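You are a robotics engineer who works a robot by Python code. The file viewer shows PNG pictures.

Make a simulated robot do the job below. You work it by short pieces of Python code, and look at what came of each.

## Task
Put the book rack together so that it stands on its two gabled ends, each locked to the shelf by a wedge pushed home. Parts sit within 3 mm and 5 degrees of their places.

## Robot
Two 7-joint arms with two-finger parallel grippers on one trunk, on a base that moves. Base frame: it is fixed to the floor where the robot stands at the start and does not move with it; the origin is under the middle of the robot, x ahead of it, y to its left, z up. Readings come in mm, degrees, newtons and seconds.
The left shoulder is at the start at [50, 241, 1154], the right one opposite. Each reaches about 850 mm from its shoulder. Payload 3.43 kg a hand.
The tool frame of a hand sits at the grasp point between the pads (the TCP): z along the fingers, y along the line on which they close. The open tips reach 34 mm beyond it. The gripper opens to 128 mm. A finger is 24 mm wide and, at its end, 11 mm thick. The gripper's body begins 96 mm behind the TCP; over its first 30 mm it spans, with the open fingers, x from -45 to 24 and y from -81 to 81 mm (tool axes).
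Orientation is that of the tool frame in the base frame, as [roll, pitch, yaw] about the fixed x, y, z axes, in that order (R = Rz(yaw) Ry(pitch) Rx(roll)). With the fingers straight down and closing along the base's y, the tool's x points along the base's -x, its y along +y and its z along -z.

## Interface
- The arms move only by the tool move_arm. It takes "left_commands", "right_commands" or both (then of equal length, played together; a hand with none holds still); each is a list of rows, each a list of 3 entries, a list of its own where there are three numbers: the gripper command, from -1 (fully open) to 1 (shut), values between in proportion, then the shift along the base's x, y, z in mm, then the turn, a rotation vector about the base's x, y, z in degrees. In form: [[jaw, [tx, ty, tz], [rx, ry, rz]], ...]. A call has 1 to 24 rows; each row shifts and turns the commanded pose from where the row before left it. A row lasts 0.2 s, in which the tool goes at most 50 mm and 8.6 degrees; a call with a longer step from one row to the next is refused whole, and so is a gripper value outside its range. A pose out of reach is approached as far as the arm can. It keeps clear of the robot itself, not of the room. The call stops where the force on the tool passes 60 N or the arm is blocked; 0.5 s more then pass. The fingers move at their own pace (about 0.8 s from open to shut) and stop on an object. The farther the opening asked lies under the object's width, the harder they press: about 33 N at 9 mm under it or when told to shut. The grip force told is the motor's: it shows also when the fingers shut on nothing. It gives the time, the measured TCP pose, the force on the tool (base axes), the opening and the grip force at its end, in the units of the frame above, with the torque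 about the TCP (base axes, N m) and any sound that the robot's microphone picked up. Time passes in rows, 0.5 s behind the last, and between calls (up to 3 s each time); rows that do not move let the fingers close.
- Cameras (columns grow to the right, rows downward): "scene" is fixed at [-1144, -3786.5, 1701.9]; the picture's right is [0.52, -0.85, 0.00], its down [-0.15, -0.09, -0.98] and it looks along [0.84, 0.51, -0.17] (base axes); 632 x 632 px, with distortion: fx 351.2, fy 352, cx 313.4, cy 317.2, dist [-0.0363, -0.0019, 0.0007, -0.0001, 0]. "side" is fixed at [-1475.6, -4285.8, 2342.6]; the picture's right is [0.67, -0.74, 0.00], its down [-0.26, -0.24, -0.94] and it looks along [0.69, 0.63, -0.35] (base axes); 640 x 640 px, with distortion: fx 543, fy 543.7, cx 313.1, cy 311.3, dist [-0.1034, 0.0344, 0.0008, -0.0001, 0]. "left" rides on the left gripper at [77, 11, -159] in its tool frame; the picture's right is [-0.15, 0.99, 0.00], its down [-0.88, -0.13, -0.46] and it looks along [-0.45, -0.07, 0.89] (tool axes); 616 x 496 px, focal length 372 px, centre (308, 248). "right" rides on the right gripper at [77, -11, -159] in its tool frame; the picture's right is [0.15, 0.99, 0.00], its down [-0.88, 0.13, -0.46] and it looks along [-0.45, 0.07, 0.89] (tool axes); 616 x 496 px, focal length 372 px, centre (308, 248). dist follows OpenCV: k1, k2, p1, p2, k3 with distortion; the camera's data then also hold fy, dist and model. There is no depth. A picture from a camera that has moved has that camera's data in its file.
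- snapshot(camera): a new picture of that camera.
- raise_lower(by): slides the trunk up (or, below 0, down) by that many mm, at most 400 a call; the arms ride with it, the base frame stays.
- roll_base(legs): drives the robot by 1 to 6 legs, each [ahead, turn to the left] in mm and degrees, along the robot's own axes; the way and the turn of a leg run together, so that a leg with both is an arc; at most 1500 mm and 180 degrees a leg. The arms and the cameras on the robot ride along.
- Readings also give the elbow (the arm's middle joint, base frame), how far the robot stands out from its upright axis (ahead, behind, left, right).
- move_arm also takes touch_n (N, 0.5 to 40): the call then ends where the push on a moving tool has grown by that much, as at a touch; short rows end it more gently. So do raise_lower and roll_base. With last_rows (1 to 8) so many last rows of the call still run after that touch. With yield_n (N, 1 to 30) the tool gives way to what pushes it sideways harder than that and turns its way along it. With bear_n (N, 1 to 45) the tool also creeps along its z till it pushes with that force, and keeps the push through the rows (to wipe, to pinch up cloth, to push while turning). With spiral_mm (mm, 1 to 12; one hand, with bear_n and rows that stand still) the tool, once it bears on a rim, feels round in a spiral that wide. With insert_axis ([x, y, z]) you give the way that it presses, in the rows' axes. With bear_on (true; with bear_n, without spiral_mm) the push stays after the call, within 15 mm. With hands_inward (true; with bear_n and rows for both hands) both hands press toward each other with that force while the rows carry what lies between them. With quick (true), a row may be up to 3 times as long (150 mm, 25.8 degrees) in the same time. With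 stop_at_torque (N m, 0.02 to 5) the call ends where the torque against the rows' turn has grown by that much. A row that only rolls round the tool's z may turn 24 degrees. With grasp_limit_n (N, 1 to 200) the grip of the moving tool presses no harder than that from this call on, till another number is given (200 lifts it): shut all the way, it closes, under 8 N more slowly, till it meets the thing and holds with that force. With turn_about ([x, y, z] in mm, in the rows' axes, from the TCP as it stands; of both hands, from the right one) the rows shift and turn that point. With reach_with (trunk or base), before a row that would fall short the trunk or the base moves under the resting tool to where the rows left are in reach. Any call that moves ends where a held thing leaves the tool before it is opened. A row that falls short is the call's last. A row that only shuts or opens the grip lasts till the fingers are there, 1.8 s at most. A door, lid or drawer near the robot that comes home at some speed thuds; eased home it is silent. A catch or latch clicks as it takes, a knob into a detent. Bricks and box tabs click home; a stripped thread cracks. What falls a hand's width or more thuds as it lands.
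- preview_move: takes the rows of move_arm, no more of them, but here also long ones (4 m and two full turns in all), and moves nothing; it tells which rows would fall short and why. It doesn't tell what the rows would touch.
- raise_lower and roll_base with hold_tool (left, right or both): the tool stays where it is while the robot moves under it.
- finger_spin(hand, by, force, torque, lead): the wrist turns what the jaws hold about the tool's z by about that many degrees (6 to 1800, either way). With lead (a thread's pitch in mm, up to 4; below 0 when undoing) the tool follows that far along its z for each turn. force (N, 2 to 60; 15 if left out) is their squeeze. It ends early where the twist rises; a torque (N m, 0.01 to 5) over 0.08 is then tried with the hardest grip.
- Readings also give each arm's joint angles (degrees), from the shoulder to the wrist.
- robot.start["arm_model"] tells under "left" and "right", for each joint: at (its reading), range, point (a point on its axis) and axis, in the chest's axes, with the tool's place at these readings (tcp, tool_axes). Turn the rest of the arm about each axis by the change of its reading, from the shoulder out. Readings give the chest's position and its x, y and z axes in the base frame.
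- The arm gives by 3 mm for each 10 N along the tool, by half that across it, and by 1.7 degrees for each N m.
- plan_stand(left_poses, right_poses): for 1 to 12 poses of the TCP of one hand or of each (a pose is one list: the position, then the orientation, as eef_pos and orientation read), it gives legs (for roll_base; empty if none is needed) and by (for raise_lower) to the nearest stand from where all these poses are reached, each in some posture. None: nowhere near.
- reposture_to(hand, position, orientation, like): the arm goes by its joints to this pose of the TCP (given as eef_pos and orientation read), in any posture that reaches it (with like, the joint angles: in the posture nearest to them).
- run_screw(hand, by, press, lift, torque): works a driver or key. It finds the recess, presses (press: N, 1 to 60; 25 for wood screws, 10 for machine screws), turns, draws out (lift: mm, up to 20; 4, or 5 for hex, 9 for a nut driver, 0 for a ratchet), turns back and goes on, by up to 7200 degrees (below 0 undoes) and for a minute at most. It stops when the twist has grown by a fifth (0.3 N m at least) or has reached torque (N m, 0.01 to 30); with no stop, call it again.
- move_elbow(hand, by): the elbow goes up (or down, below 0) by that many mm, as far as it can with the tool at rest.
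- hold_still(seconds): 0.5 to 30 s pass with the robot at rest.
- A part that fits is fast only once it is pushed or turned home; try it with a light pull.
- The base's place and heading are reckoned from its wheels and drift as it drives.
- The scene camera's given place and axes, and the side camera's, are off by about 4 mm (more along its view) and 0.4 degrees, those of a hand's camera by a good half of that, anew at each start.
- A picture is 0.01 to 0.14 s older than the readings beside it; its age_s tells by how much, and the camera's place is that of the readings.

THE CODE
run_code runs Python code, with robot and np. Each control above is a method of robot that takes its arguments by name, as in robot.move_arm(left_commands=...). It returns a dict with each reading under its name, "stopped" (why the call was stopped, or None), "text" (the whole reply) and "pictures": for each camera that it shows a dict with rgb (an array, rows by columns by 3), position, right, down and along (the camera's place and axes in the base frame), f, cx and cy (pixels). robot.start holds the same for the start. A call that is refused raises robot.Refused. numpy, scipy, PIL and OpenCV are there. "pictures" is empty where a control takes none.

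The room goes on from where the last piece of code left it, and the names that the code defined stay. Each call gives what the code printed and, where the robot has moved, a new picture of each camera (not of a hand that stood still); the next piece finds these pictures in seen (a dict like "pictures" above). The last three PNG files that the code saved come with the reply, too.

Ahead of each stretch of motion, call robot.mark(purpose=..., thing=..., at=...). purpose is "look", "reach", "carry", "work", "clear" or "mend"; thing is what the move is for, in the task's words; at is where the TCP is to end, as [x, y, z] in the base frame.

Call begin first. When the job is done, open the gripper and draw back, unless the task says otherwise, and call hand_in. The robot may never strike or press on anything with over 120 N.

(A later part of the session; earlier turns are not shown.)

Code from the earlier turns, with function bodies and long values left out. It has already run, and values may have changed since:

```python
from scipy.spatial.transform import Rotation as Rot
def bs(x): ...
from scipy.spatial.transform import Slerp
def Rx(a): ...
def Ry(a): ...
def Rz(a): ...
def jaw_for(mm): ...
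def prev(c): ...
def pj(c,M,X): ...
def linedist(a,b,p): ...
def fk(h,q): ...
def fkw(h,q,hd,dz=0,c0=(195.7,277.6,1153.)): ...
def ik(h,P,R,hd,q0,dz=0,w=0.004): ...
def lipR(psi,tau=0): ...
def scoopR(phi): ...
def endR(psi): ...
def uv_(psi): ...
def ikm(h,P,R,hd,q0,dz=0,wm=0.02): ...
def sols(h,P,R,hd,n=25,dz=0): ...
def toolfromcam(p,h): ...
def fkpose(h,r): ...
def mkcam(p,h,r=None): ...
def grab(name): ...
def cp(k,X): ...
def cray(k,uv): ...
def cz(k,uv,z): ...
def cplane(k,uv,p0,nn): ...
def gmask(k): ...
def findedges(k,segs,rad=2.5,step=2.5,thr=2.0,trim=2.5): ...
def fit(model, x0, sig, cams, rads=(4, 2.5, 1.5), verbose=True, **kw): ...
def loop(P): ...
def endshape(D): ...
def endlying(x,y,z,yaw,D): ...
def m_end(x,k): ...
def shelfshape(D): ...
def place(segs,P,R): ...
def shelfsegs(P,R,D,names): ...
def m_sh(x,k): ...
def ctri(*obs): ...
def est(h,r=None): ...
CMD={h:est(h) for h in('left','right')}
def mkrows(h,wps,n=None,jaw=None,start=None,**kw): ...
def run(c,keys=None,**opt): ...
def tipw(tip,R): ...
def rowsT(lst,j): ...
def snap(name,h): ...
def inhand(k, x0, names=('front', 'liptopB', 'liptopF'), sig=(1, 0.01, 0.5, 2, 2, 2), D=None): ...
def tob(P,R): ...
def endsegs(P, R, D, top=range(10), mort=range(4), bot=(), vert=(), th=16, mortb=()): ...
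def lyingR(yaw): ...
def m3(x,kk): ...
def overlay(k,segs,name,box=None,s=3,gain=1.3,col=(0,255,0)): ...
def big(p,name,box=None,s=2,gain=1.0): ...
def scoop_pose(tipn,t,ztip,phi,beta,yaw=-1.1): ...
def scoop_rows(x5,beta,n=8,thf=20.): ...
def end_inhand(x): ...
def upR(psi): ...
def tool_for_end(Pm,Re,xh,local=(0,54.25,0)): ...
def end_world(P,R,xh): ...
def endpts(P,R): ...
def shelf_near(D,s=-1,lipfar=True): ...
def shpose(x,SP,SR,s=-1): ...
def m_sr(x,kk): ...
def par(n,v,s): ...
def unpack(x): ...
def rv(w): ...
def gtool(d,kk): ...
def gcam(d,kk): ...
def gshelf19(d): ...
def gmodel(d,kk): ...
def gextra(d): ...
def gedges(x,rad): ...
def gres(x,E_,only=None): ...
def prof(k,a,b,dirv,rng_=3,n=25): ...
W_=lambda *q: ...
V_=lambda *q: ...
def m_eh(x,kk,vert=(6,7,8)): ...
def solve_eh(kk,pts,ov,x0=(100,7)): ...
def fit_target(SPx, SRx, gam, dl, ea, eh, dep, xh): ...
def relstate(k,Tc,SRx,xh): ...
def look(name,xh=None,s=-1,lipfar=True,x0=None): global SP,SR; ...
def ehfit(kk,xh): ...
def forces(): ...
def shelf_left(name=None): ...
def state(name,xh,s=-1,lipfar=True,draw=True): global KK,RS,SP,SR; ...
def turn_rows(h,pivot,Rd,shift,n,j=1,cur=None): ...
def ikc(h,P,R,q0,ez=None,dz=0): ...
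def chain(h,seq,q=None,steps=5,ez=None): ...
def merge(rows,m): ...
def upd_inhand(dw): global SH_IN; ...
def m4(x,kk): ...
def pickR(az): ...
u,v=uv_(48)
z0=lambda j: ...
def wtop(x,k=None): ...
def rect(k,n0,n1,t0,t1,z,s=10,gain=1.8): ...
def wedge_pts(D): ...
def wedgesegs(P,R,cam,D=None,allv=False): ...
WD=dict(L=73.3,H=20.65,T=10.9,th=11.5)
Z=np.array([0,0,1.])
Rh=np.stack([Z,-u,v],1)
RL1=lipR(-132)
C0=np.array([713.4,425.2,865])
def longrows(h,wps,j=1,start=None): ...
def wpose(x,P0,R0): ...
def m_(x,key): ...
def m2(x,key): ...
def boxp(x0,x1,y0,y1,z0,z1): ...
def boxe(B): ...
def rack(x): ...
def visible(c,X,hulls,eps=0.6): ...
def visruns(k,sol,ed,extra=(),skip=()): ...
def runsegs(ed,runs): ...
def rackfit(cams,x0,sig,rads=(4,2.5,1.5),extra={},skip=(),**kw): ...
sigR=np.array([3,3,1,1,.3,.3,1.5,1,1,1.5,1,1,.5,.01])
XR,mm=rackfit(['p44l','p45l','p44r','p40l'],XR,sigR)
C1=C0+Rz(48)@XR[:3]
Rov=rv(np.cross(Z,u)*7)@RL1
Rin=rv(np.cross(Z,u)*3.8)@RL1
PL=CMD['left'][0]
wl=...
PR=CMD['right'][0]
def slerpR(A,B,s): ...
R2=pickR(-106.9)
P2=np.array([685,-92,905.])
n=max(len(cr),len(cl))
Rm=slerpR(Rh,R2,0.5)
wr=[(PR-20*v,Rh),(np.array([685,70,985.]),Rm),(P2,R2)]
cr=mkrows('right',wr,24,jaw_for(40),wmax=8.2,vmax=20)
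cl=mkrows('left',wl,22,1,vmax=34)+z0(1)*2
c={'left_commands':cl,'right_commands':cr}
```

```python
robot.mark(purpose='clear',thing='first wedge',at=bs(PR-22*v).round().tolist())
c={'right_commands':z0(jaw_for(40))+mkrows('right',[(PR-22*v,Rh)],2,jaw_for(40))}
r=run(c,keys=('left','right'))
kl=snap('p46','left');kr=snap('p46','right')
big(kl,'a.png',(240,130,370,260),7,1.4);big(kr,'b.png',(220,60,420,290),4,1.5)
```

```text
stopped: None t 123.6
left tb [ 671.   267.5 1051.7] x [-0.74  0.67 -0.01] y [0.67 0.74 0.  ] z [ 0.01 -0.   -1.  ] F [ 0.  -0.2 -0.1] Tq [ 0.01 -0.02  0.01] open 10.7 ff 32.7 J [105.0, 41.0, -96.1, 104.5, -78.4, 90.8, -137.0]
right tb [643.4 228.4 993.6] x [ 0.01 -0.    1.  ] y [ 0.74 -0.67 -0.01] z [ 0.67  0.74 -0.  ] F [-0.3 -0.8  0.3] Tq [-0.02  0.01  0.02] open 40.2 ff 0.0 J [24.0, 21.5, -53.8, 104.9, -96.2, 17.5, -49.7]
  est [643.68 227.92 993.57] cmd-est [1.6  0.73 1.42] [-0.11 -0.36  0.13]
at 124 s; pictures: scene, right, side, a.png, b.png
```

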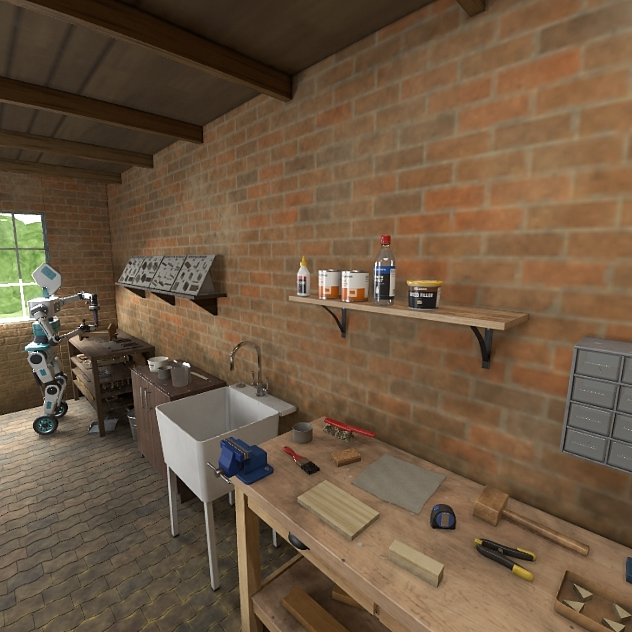

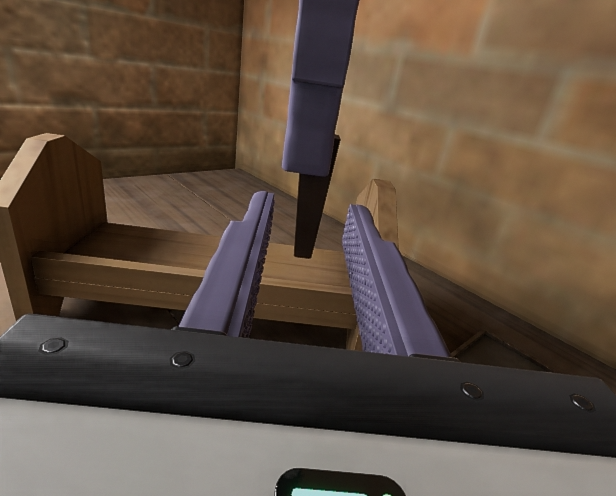

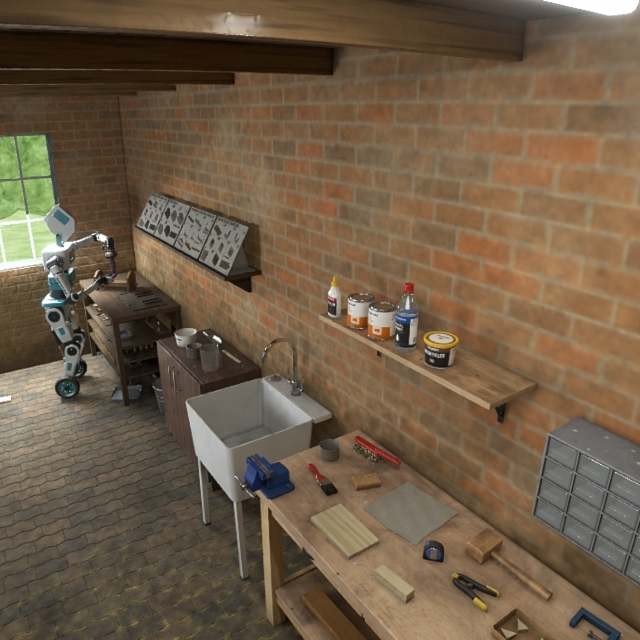

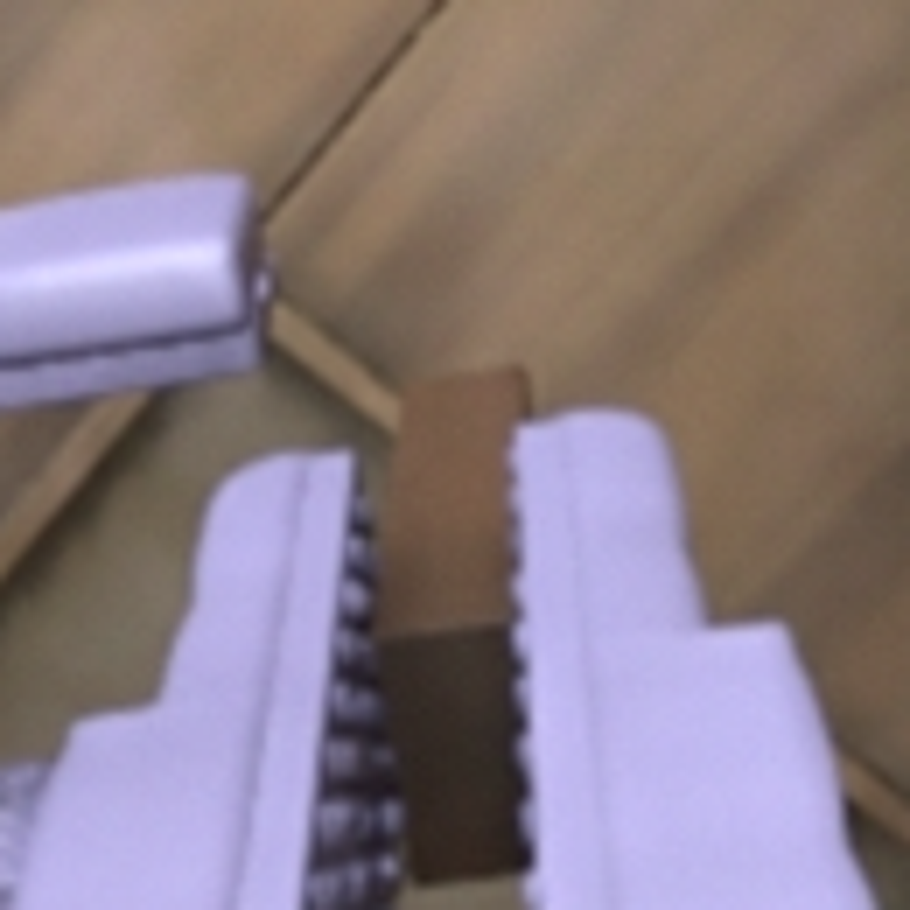

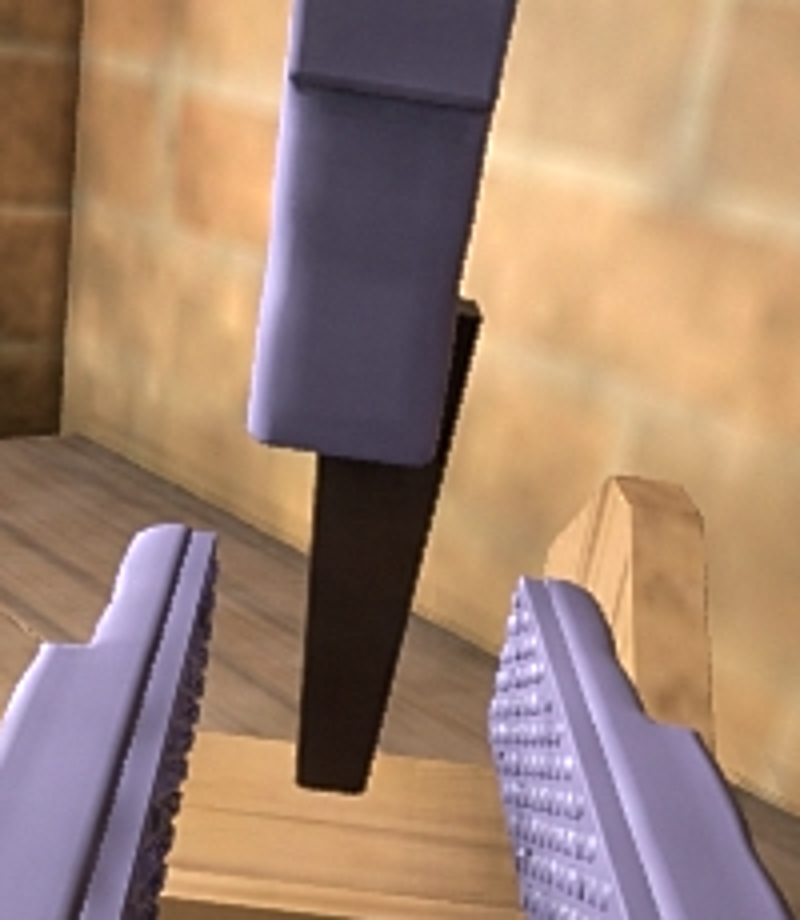

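```python
RW0=np.array([[0,-1,0],[0,0,1],[-1,0,0.]])  # wedge axes in the left tool
def inhand(x,k): return k['P']+k['R']@(np.array([-5.5,0,15.4])+x[:3]),k['R']@rv(x[3:6])@RW0
def mW(x,key,kL=None):
    P,R=inhand(x,kL or kl);X=wedge_pts(WD)@R.T+P;L_=lambda a,b,s0=0,s1=1:(X[a]+s0*(X[b]-X[a]),X[a]+s1*(X[b]-X[a]))
    if key.endswith('r'):
        o=kr['R']@[x[6],x[7],0];return [(a+o,b+o) for a,b in[L_(0,3,.35,1),L_(1,2),L_(2,3)]]
    return [L_(0,4),L_(1,5),L_(3,7),L_(0,3,.3,1)]
XW=fit(mW,np.zeros(8),[2,.2,2,.7,2,.3,.7,.7],['p46r','p46l'],rads=(3,1.5,1),step=1.0,trim=2);print(XW.round(2))
Pw_,Rw_=inhand(XW,kl);print('tip in tool',(Pw_-73.3*Rw_[:,0]-kl['P'])@kl['R'])
overlay('p46l',wedgesegs(Pw_,Rw_,kl['c'],allv=True),'a.png',(270,165,340,265),10,1.5)
overlay('p46r',mW(XW,'p46r'),'b.png',(270,120,360,270),6,1.5)
PR=CMD['right'][0]
Rm=Rz(-45)@slerpR(Rh,pickR(48),0.55)
wr=[(np.array([675,90,985.]),Rm),(np.array([685,-40,935.]),pickR(-65)),(P2,R2)]
cr=mkrows('right',wr,24,jaw_for(32),wmax=8.2);print(max(np.linalg.norm(r_[2]) for r_ in cr))
wl=[(C1+60*u-30*v+Z*218,RL1),(C1+160*u+Z*218,Rov),(C1+199*u+Z*214,Rov),(C1+199*u+Z*175,Rov),(C1+193*u+Z*108,Rin)]
cl=mkrows('left',wl,22,1,vmax=34)+z0(1)*2
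c={'left_commands':cl,'right_commands':cr};prev(c)
```

```text
n 270 rms 0.18
[-0.9   0.06  0.05  0.29  0.38 -0.06 -0.25 -0.94]
tip in tool [-5.92 -0.31 88.75]
8.217246554047165
every row is in reach
at 124 s; pictures: scene, side, a.png, b.png
```

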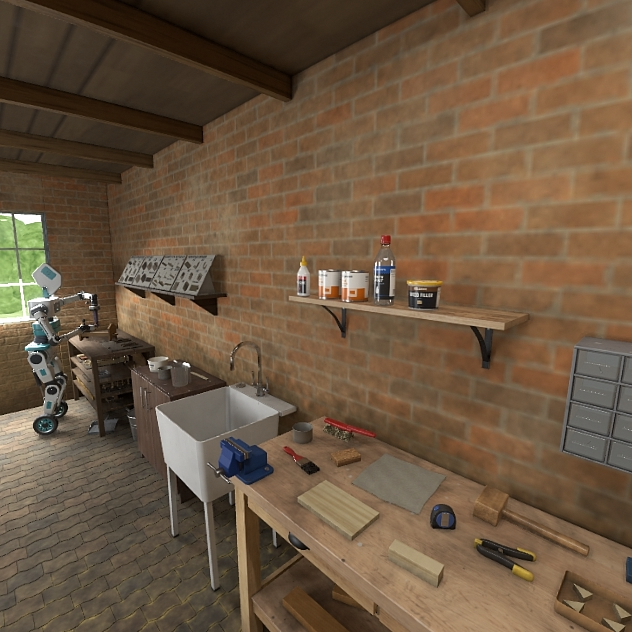

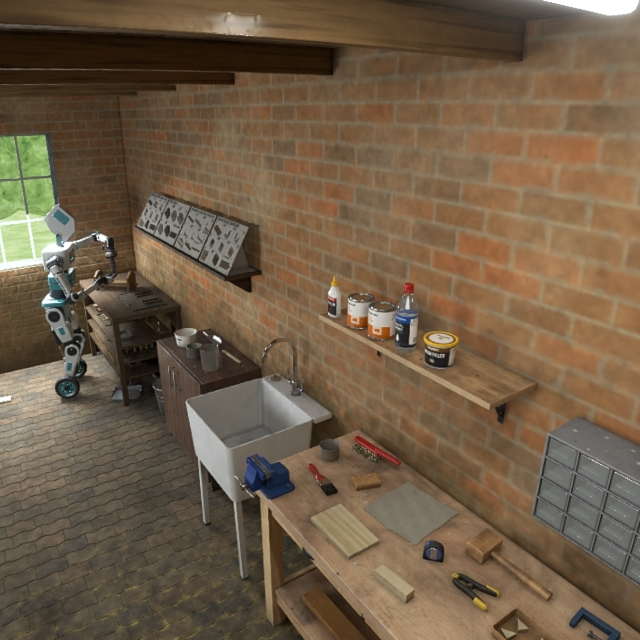

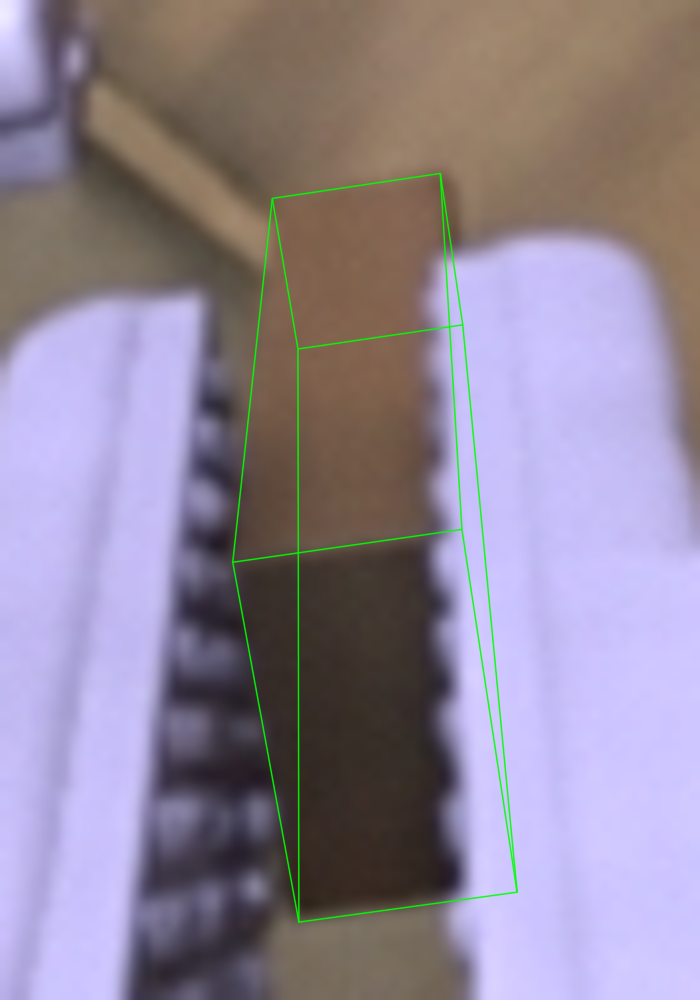

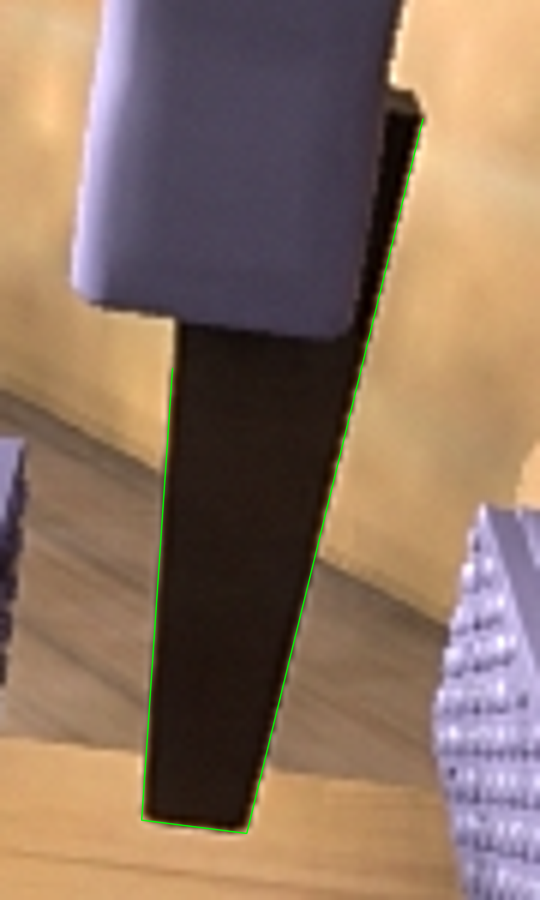

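```python
robot.mark(purpose='carry',thing='first wedge',at=bs(wl[-1][0]).round().tolist())
r=run(c)
kl=snap('p47','left');kr=snap('p47','right')
big(kl,'a.png',(180,60,440,320),4,1.4);big(kr,'b.png',(160,40,460,340),3,1.6)
```

```text
stopped: None t 128.8
left tb [570.5 556.5 969. ] x [-0.74  0.67 -0.07] y [0.67 0.74 0.  ] z [ 0.06 -0.05 -1.  ] F [0.1 0.5 0.4] Tq [ 0.01  0.01 -0.01] open 10.7 ff 32.9 J [106.5, 112.8, -105.5, 141.4, -94.9, 90.7, -170.8]
right tb [685.9 -91.6 905.2] x [-0.29 -0.96 -0.01] y [-0.96  0.29  0.  ] z [ 0.    0.01 -1.  ] F [-1.5  0.4 -0.1] Tq [ 0.   -0.02 -0.02] open 32.4 ff 0.0 J [63.6, 12.0, -47.5, 56.9, -132.1, 102.2, 114.7]
  est [570.59 556.57 969.08] cmd-est [-0.   -1.21  1.51] [0.14 0.38 0.4 ]
  est [686.09 -91.12 905.32] cmd-est [-1.09 -0.88 -0.32] [-0.25  0.05 -0.01]
at 129 s; pictures: scene, right, left, side, a.png, b.png
```

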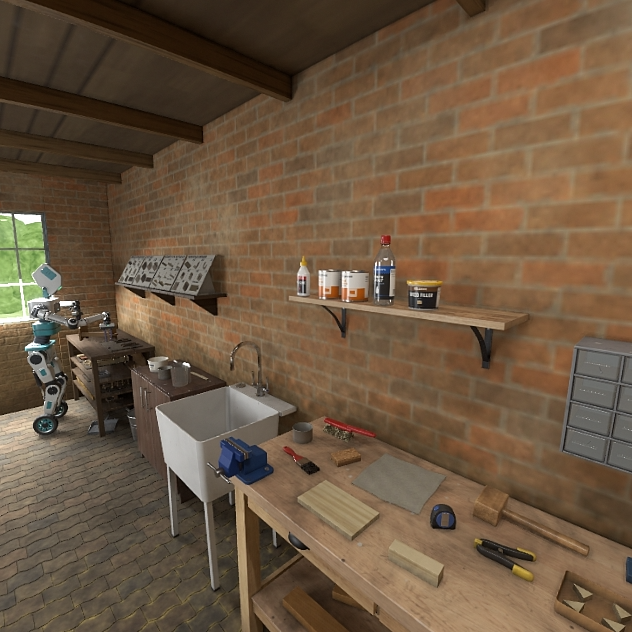

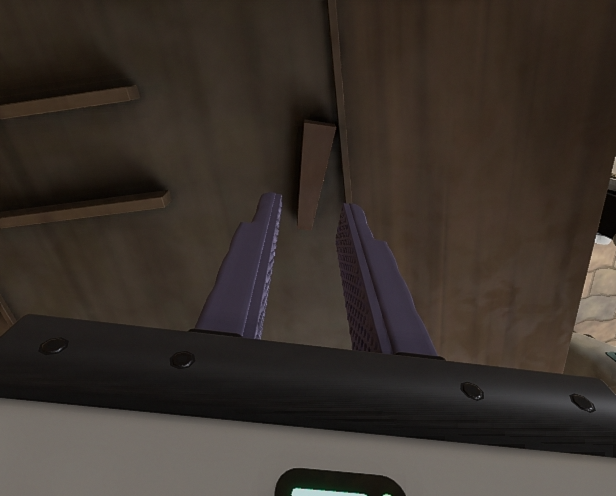

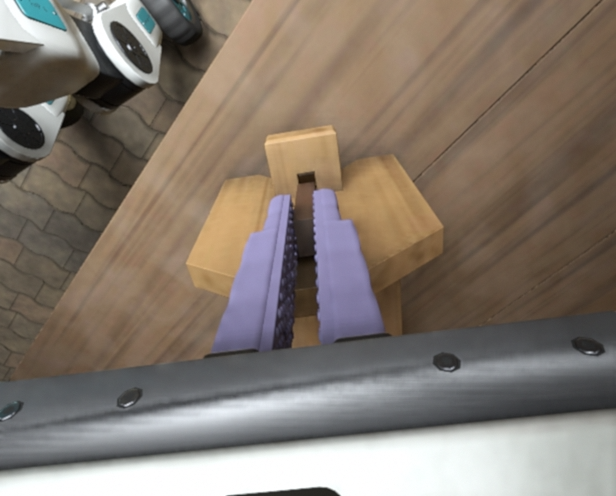

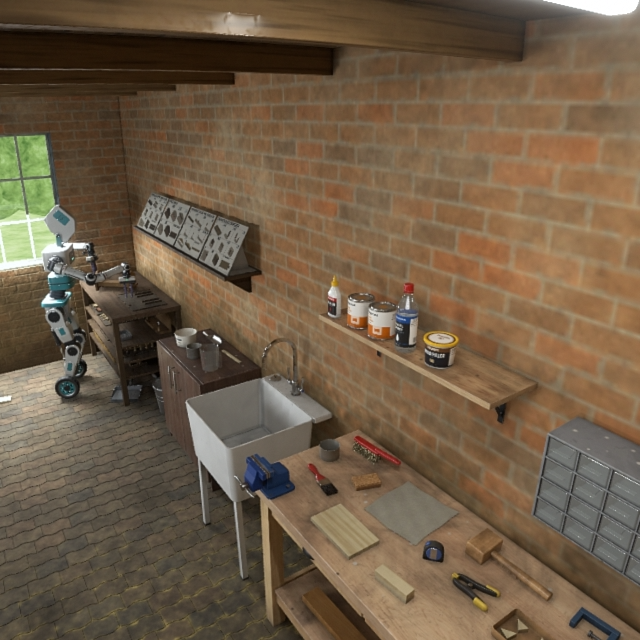

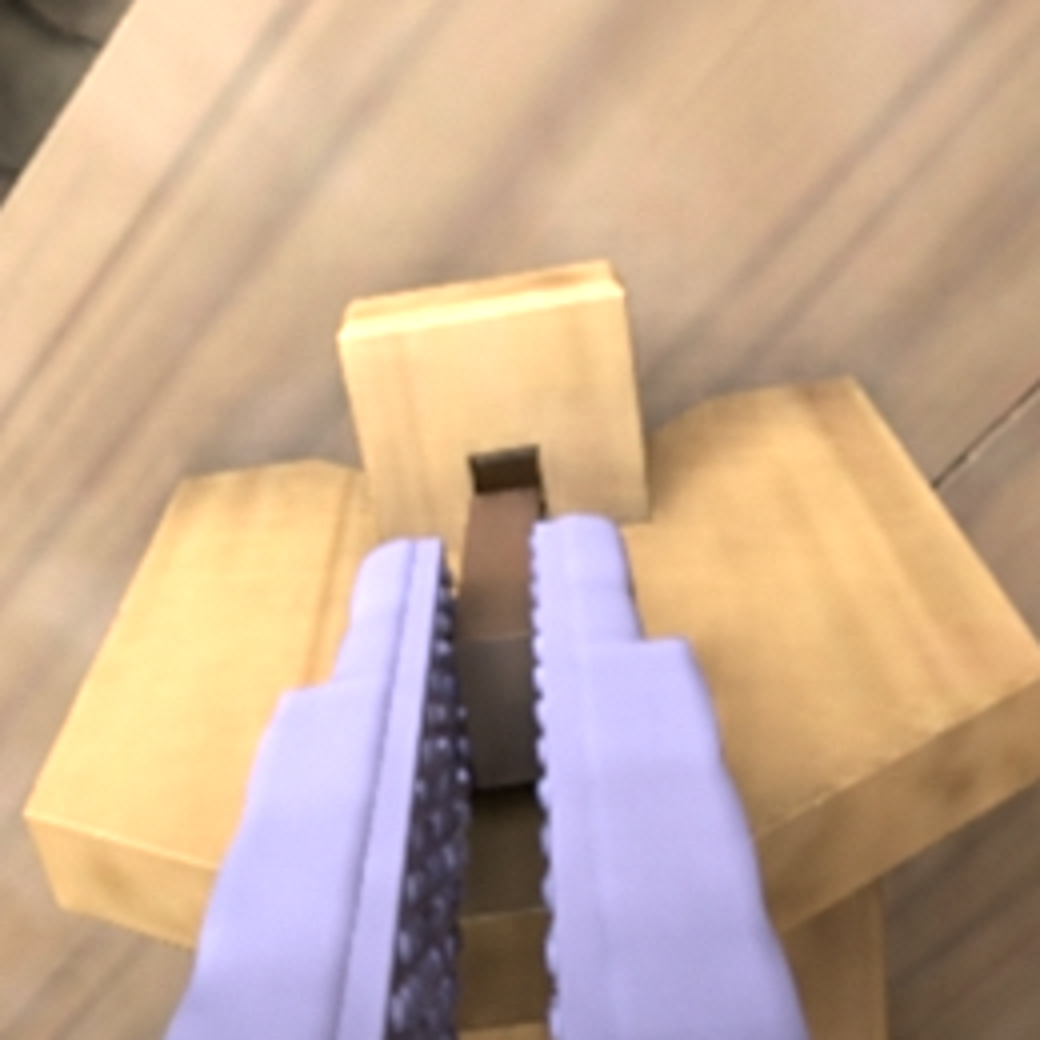

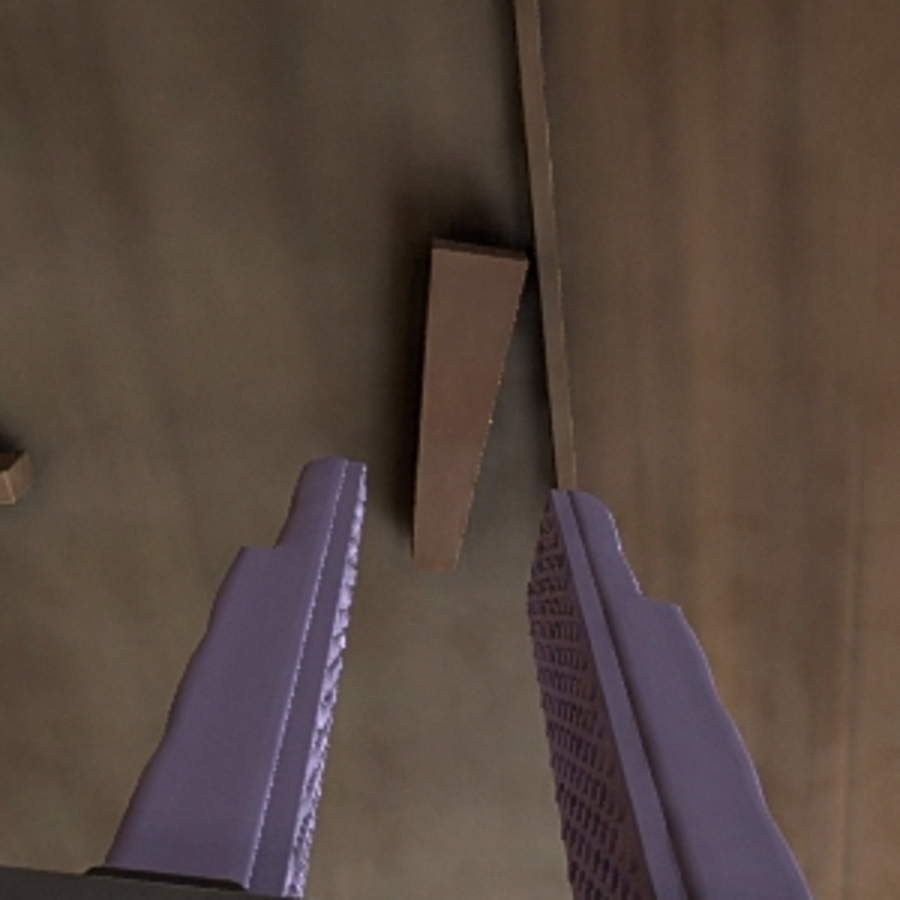

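```python
def heldsolid(k,xw): 
    P,R=inhand(xw,k);return wedge_pts(WD)@R.T+P
sig1=np.array([2,2,1,1,.3,.3,2.5,1,1,.01,.01,.01,.5,.7])
X1,mm=rackfit(['p47l'],XR,sig1,extra={'p47l':[heldsolid(kl,XW)]},rads=(3,2,1.2),step=1.5);print(X1.round(2))
overlay('p47l',mm(X1,'p47l'),'a.png',(180,110,450,320),4,1.1)
Pw_,Rw_=inhand(XW,kl)
overlay('p47l',mm(X1,'p47l')+wedgesegs(Pw_,Rw_,kl['c']),'b.png',(280,160,335,210),18,1.2)
big(kl,'c.png',(280,160,335,210),18,1.2)
def rframe(x): return C0+Rz(48)@x[:3],Rz(48+x[3])@Ry(x[4])@Rx(x[5])
Pk,Rk=rframe(X1)
X=wedge_pts(WD)@Rw_.T+Pw_;print(((X-Pk)@Rk).round(2));print((Rk.T@Rw_).round(3))
print('end face',149.6+18+X1[6],'hole outer',149.6+35.2+X1[13])
```

```text
n 597 rms 0.37
[ 1.65  1.51 -1.98 -0.05 -0.01 -0.27  0.84 -0.27 -0.09  0.05  0.25 -0.1   0.63  1.01]
[[ -5.83 194.47  91.87]
 [ -5.94 173.86  93.16]
 [ -6.12 174.14  19.7 ]
 [ -6.06 185.02  19.02]
 [  5.67 194.4   91.84]
 [  5.56 173.8   93.13]
 [  5.38 174.07  19.67]
 [  5.44 184.95  18.99]]
[[ 0.   -0.01  1.  ]
 [ 0.06 -1.   -0.01]
 [ 1.    0.06 -0.  ]]
end face 168.44024931238528 hole outer 185.8123872902434
at 129 s; pictures: a.png, b.png, c.png
```

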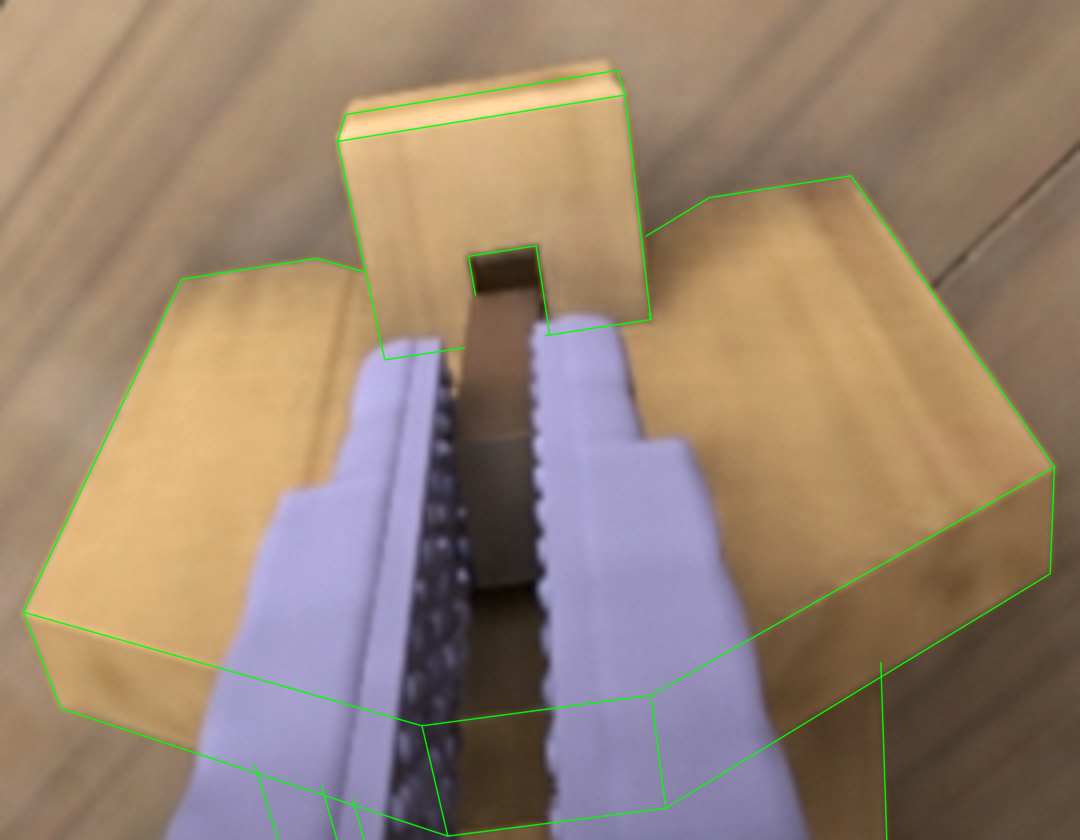

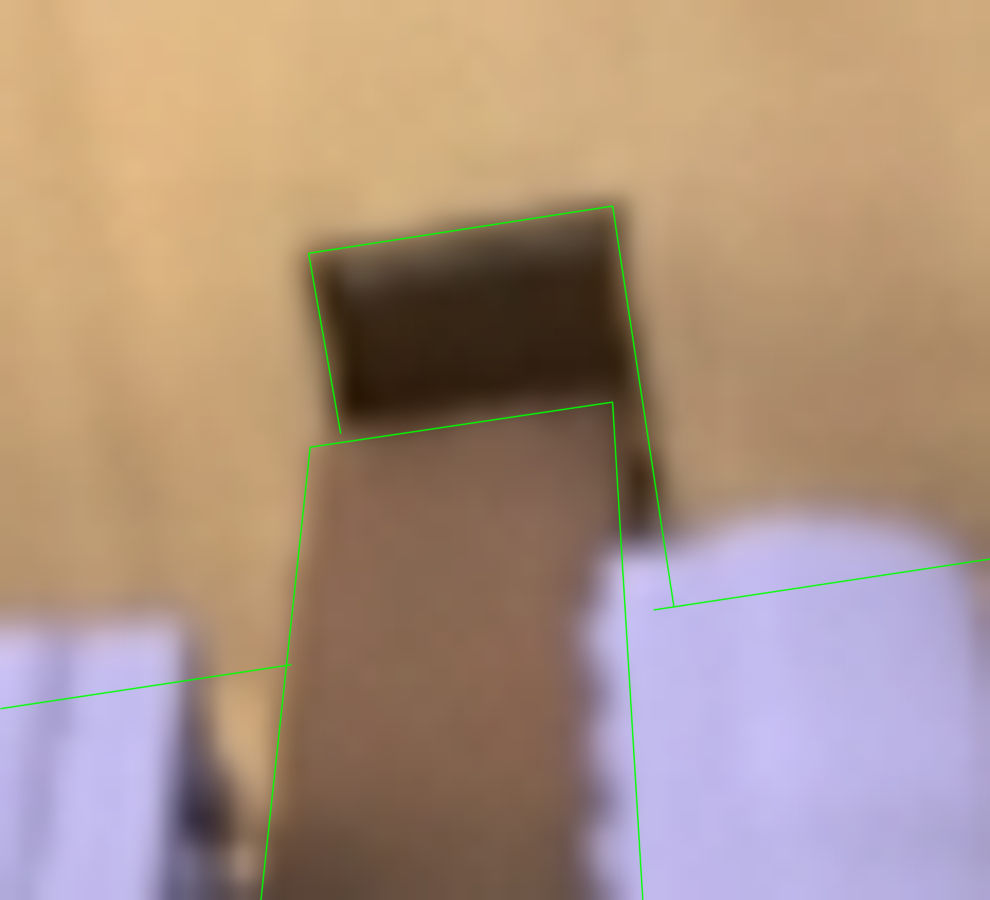

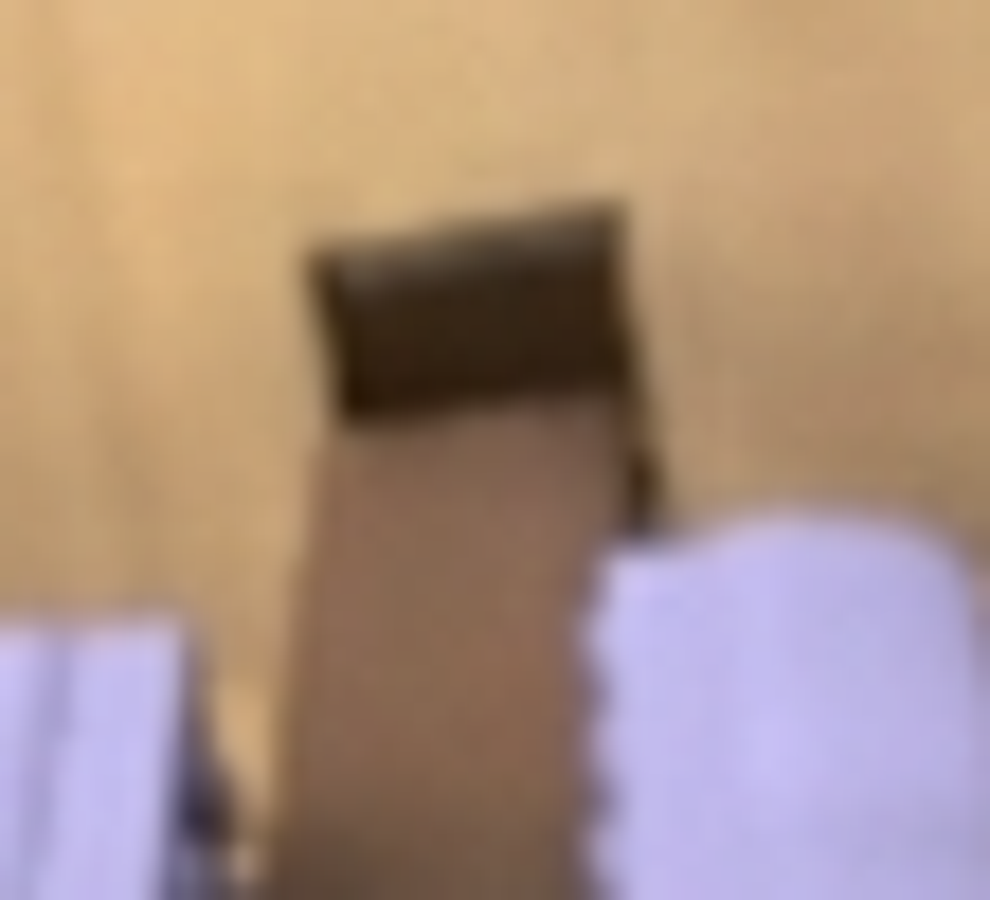

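```python
def vuz(a,b,c_): return a*v+b*u+c_*Z
def relmove(h,d,n,j,w=(0,0,0),ease=True):
    P,R=CMD[h];return mkrows(h,[(P+np.array(d),rv(w)@R)],n,j,ease=ease)
robot.mark(purpose='carry',thing='first wedge',at=bs(est('left')[0]+vuz(0.2,-3,-16.5)).round().tolist())
r=run({'left_commands':relmove('left',vuz(0.2,-3,-16.5),4,1)},touch_n=3)
def look1(nm,X0,s=1,xw=None,sig=None,save=True):
    xw=XW if xw is None else xw
    k=snap(nm,'left');X,mm=rackfit([nm+'l'],X0,sig1 if sig is None else sig,extra={nm+'l':[heldsolid(k,xw)]},rads=(3,2,1.2),step=1.5);print(X.round(2))
    Pw_,Rw_=inhand(xw,k);Pk,Rk=rframe(X);W=(wedge_pts(WD)@Rw_.T+Pw_-Pk)@Rk
    print('tip v',W[[2,3,6,7],0].mean().round(2),'tip u',W[[2,3],1].round(2),'tip z',W[[2,3],2].round(2),'head u',W[[1,0],1].round(2),'head v',W[[0,1,4,5],0].mean().round(2),'head z',W[[1,0],2].round(2),'end face',(167.6+X[6 if s==1 else 9]).round(2),'hole outer',(184.8+X[13]).round(2))
    if save:
        overlay(nm+'l',mm(X,nm+'l')+wedgesegs(Pw_,Rw_,k['c']),'a.png',(255,125,360,225),9,1.1)
        big(k,'b.png',(280,160,335,210),16,1.2)
    return X,k
X1,kl=look1('p48',X1)
```

```text
stopped: None t 130.1
left tb [571.7 554.8 953.6] x [-0.74  0.67 -0.07] y [0.67 0.74 0.  ] z [ 0.06 -0.05 -1.  ] F [ 0.3 -0.7  0.4] Tq [ 0.   -0.02  0.06] open 10.7 ff 32.4 J [104.7, 112.2, -108.1, 141.0, -97.7, 87.3, -170.5]
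  est [571.98 554.77 953.77] cmd-est [ 0.97 -1.27  0.32] [0.18 0.42 0.42]
n 605 rms 0.36
[ 0.9   1.18 -1.9  -0.07  0.01 -0.18  0.86 -0.18 -0.08  0.05  0.25 -0.1   0.95  0.8 ]
tip v -0.41 tip u [172.2  183.08] tip z [4.43 3.73] head u [172.04 192.65] head v -0.17 head z [77.89 76.57] end face 168.46 hole outer 185.6
at 130 s; pictures: scene, left, side, a.png, b.png
```

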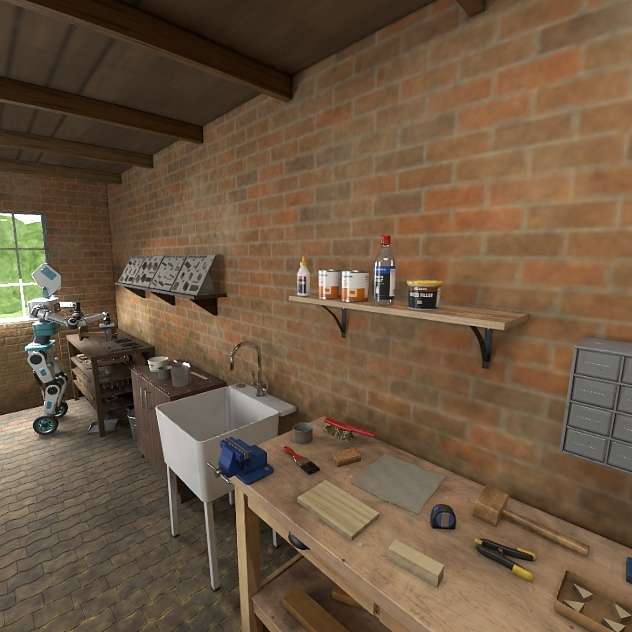

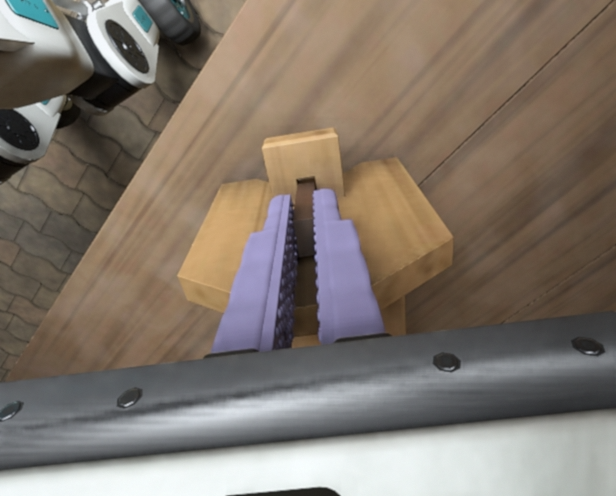

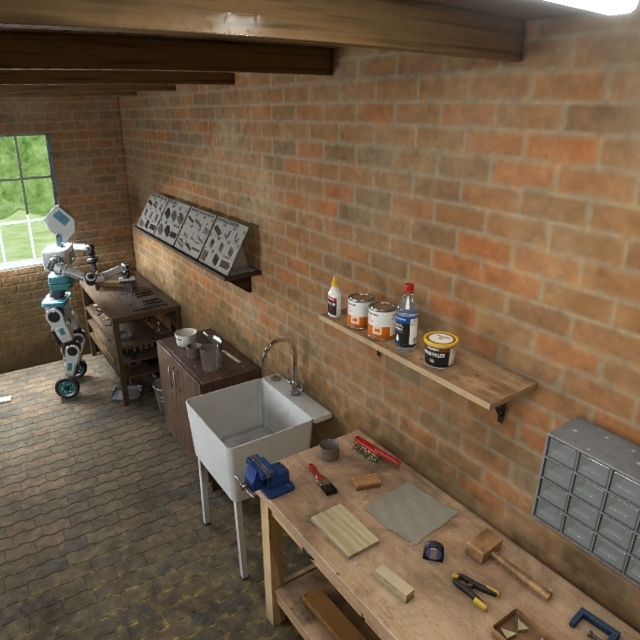

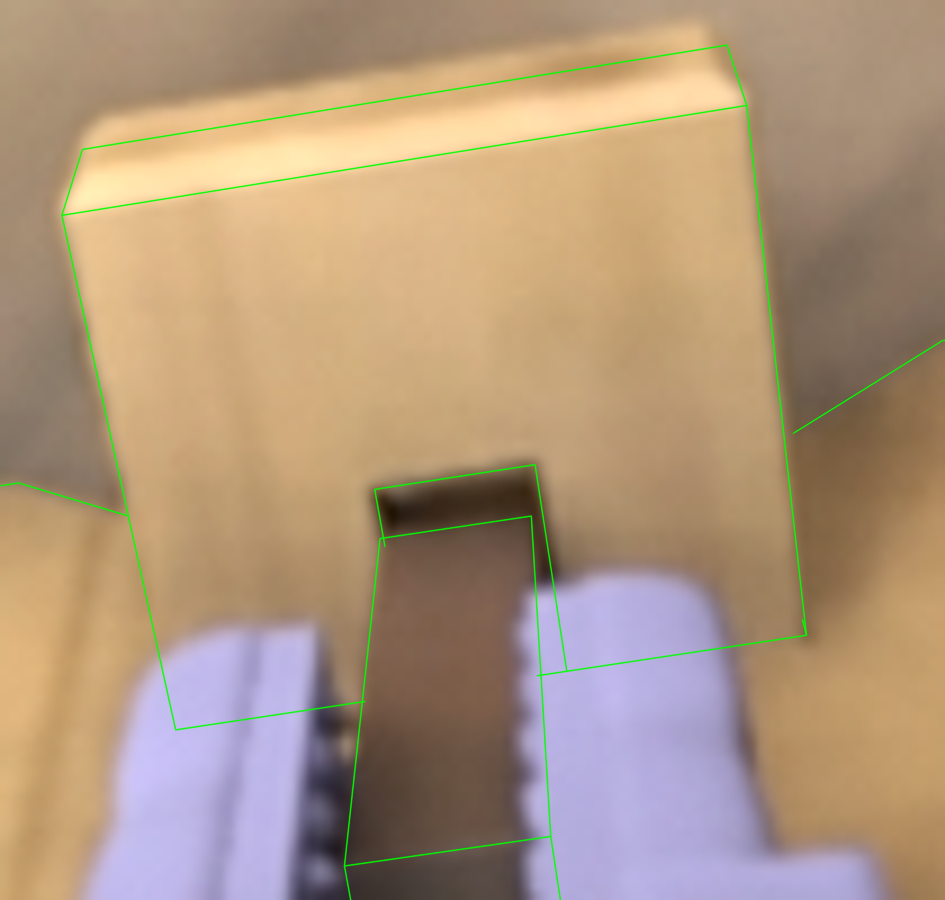

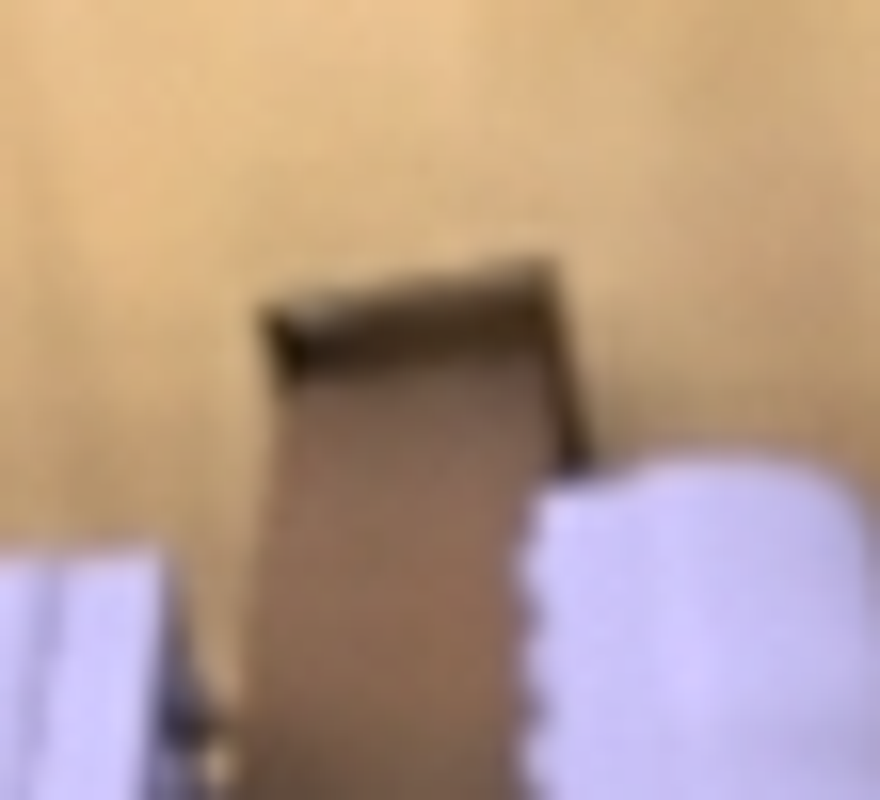

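```python
robot.mark(purpose='work',thing='first wedge',at=bs(est('left')[0]+vuz(0.3,-4,-50)).round().tolist())
rows=rowsT([vuz(0.3,-0.7,-2),vuz(0,-0.3,-2.5),vuz(0,-0.3,-3),vuz(0,-0.5,-5),vuz(0,-0.5,-5),vuz(0,-0.5,-5),vuz(0,-0.4,-5),vuz(0,-0.3,-5),vuz(0,-0.2,-5),vuz(0,0,-5),vuz(0,0,-5),vuz(0,0,-5),vuz(0,0,-3)],1)
r=run({'left_commands':rows},touch_n=4)
forces()
X1,kl=look1('p49',X1)
```

```text
stopped: stopped in row 12 (left hand): the force on the tool changed by as much as was asked; the commanded pose now lies on the row's line, as far along as the tool got t 132.9
left tb [576.2 552.9 913.3] x [-0.74  0.67 -0.07] y [0.67 0.74 0.  ] z [ 0.06 -0.05 -1.  ] F [-0.8  1.9  0.4] Tq [0.08 0.09 0.02] open 10.7 ff 32.9 J [100.1, 109.7, -114.2, 138.9, -104.3, 79.1, -169.1]
  est [575.48 552.66 912.58] cmd-est [0. 0. 0.] [0. 0. 0.]
["stopped in row 12 (left hand): the force on the tool changed by as much as was asked; the commanded pose now lies on the row's line, as far along as the tool got"]
left F(v,u,z) [0.88 1.82 0.4 ] T [0.12 0.   0.02]
right F(v,u,z) [ 0.18 -0.97 -0.6 ] T [0.   0.   0.02]
n 583 rms 0.23
[ 1.31  1.56 -2.34 -0.06 -0.12 -0.17  0.85 -0.36 -0.04  0.05  0.25 -0.1   1.4   0.96]
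tip v 0.35 tip u [168.53 179.4 ] tip z [-37.27 -37.94] head u [168.16 188.77] head v 0.64 head z [36.19 34.92] end face 168.45 hole outer 185.76
at 133 s; pictures: scene, left, side, a.png, b.png
```

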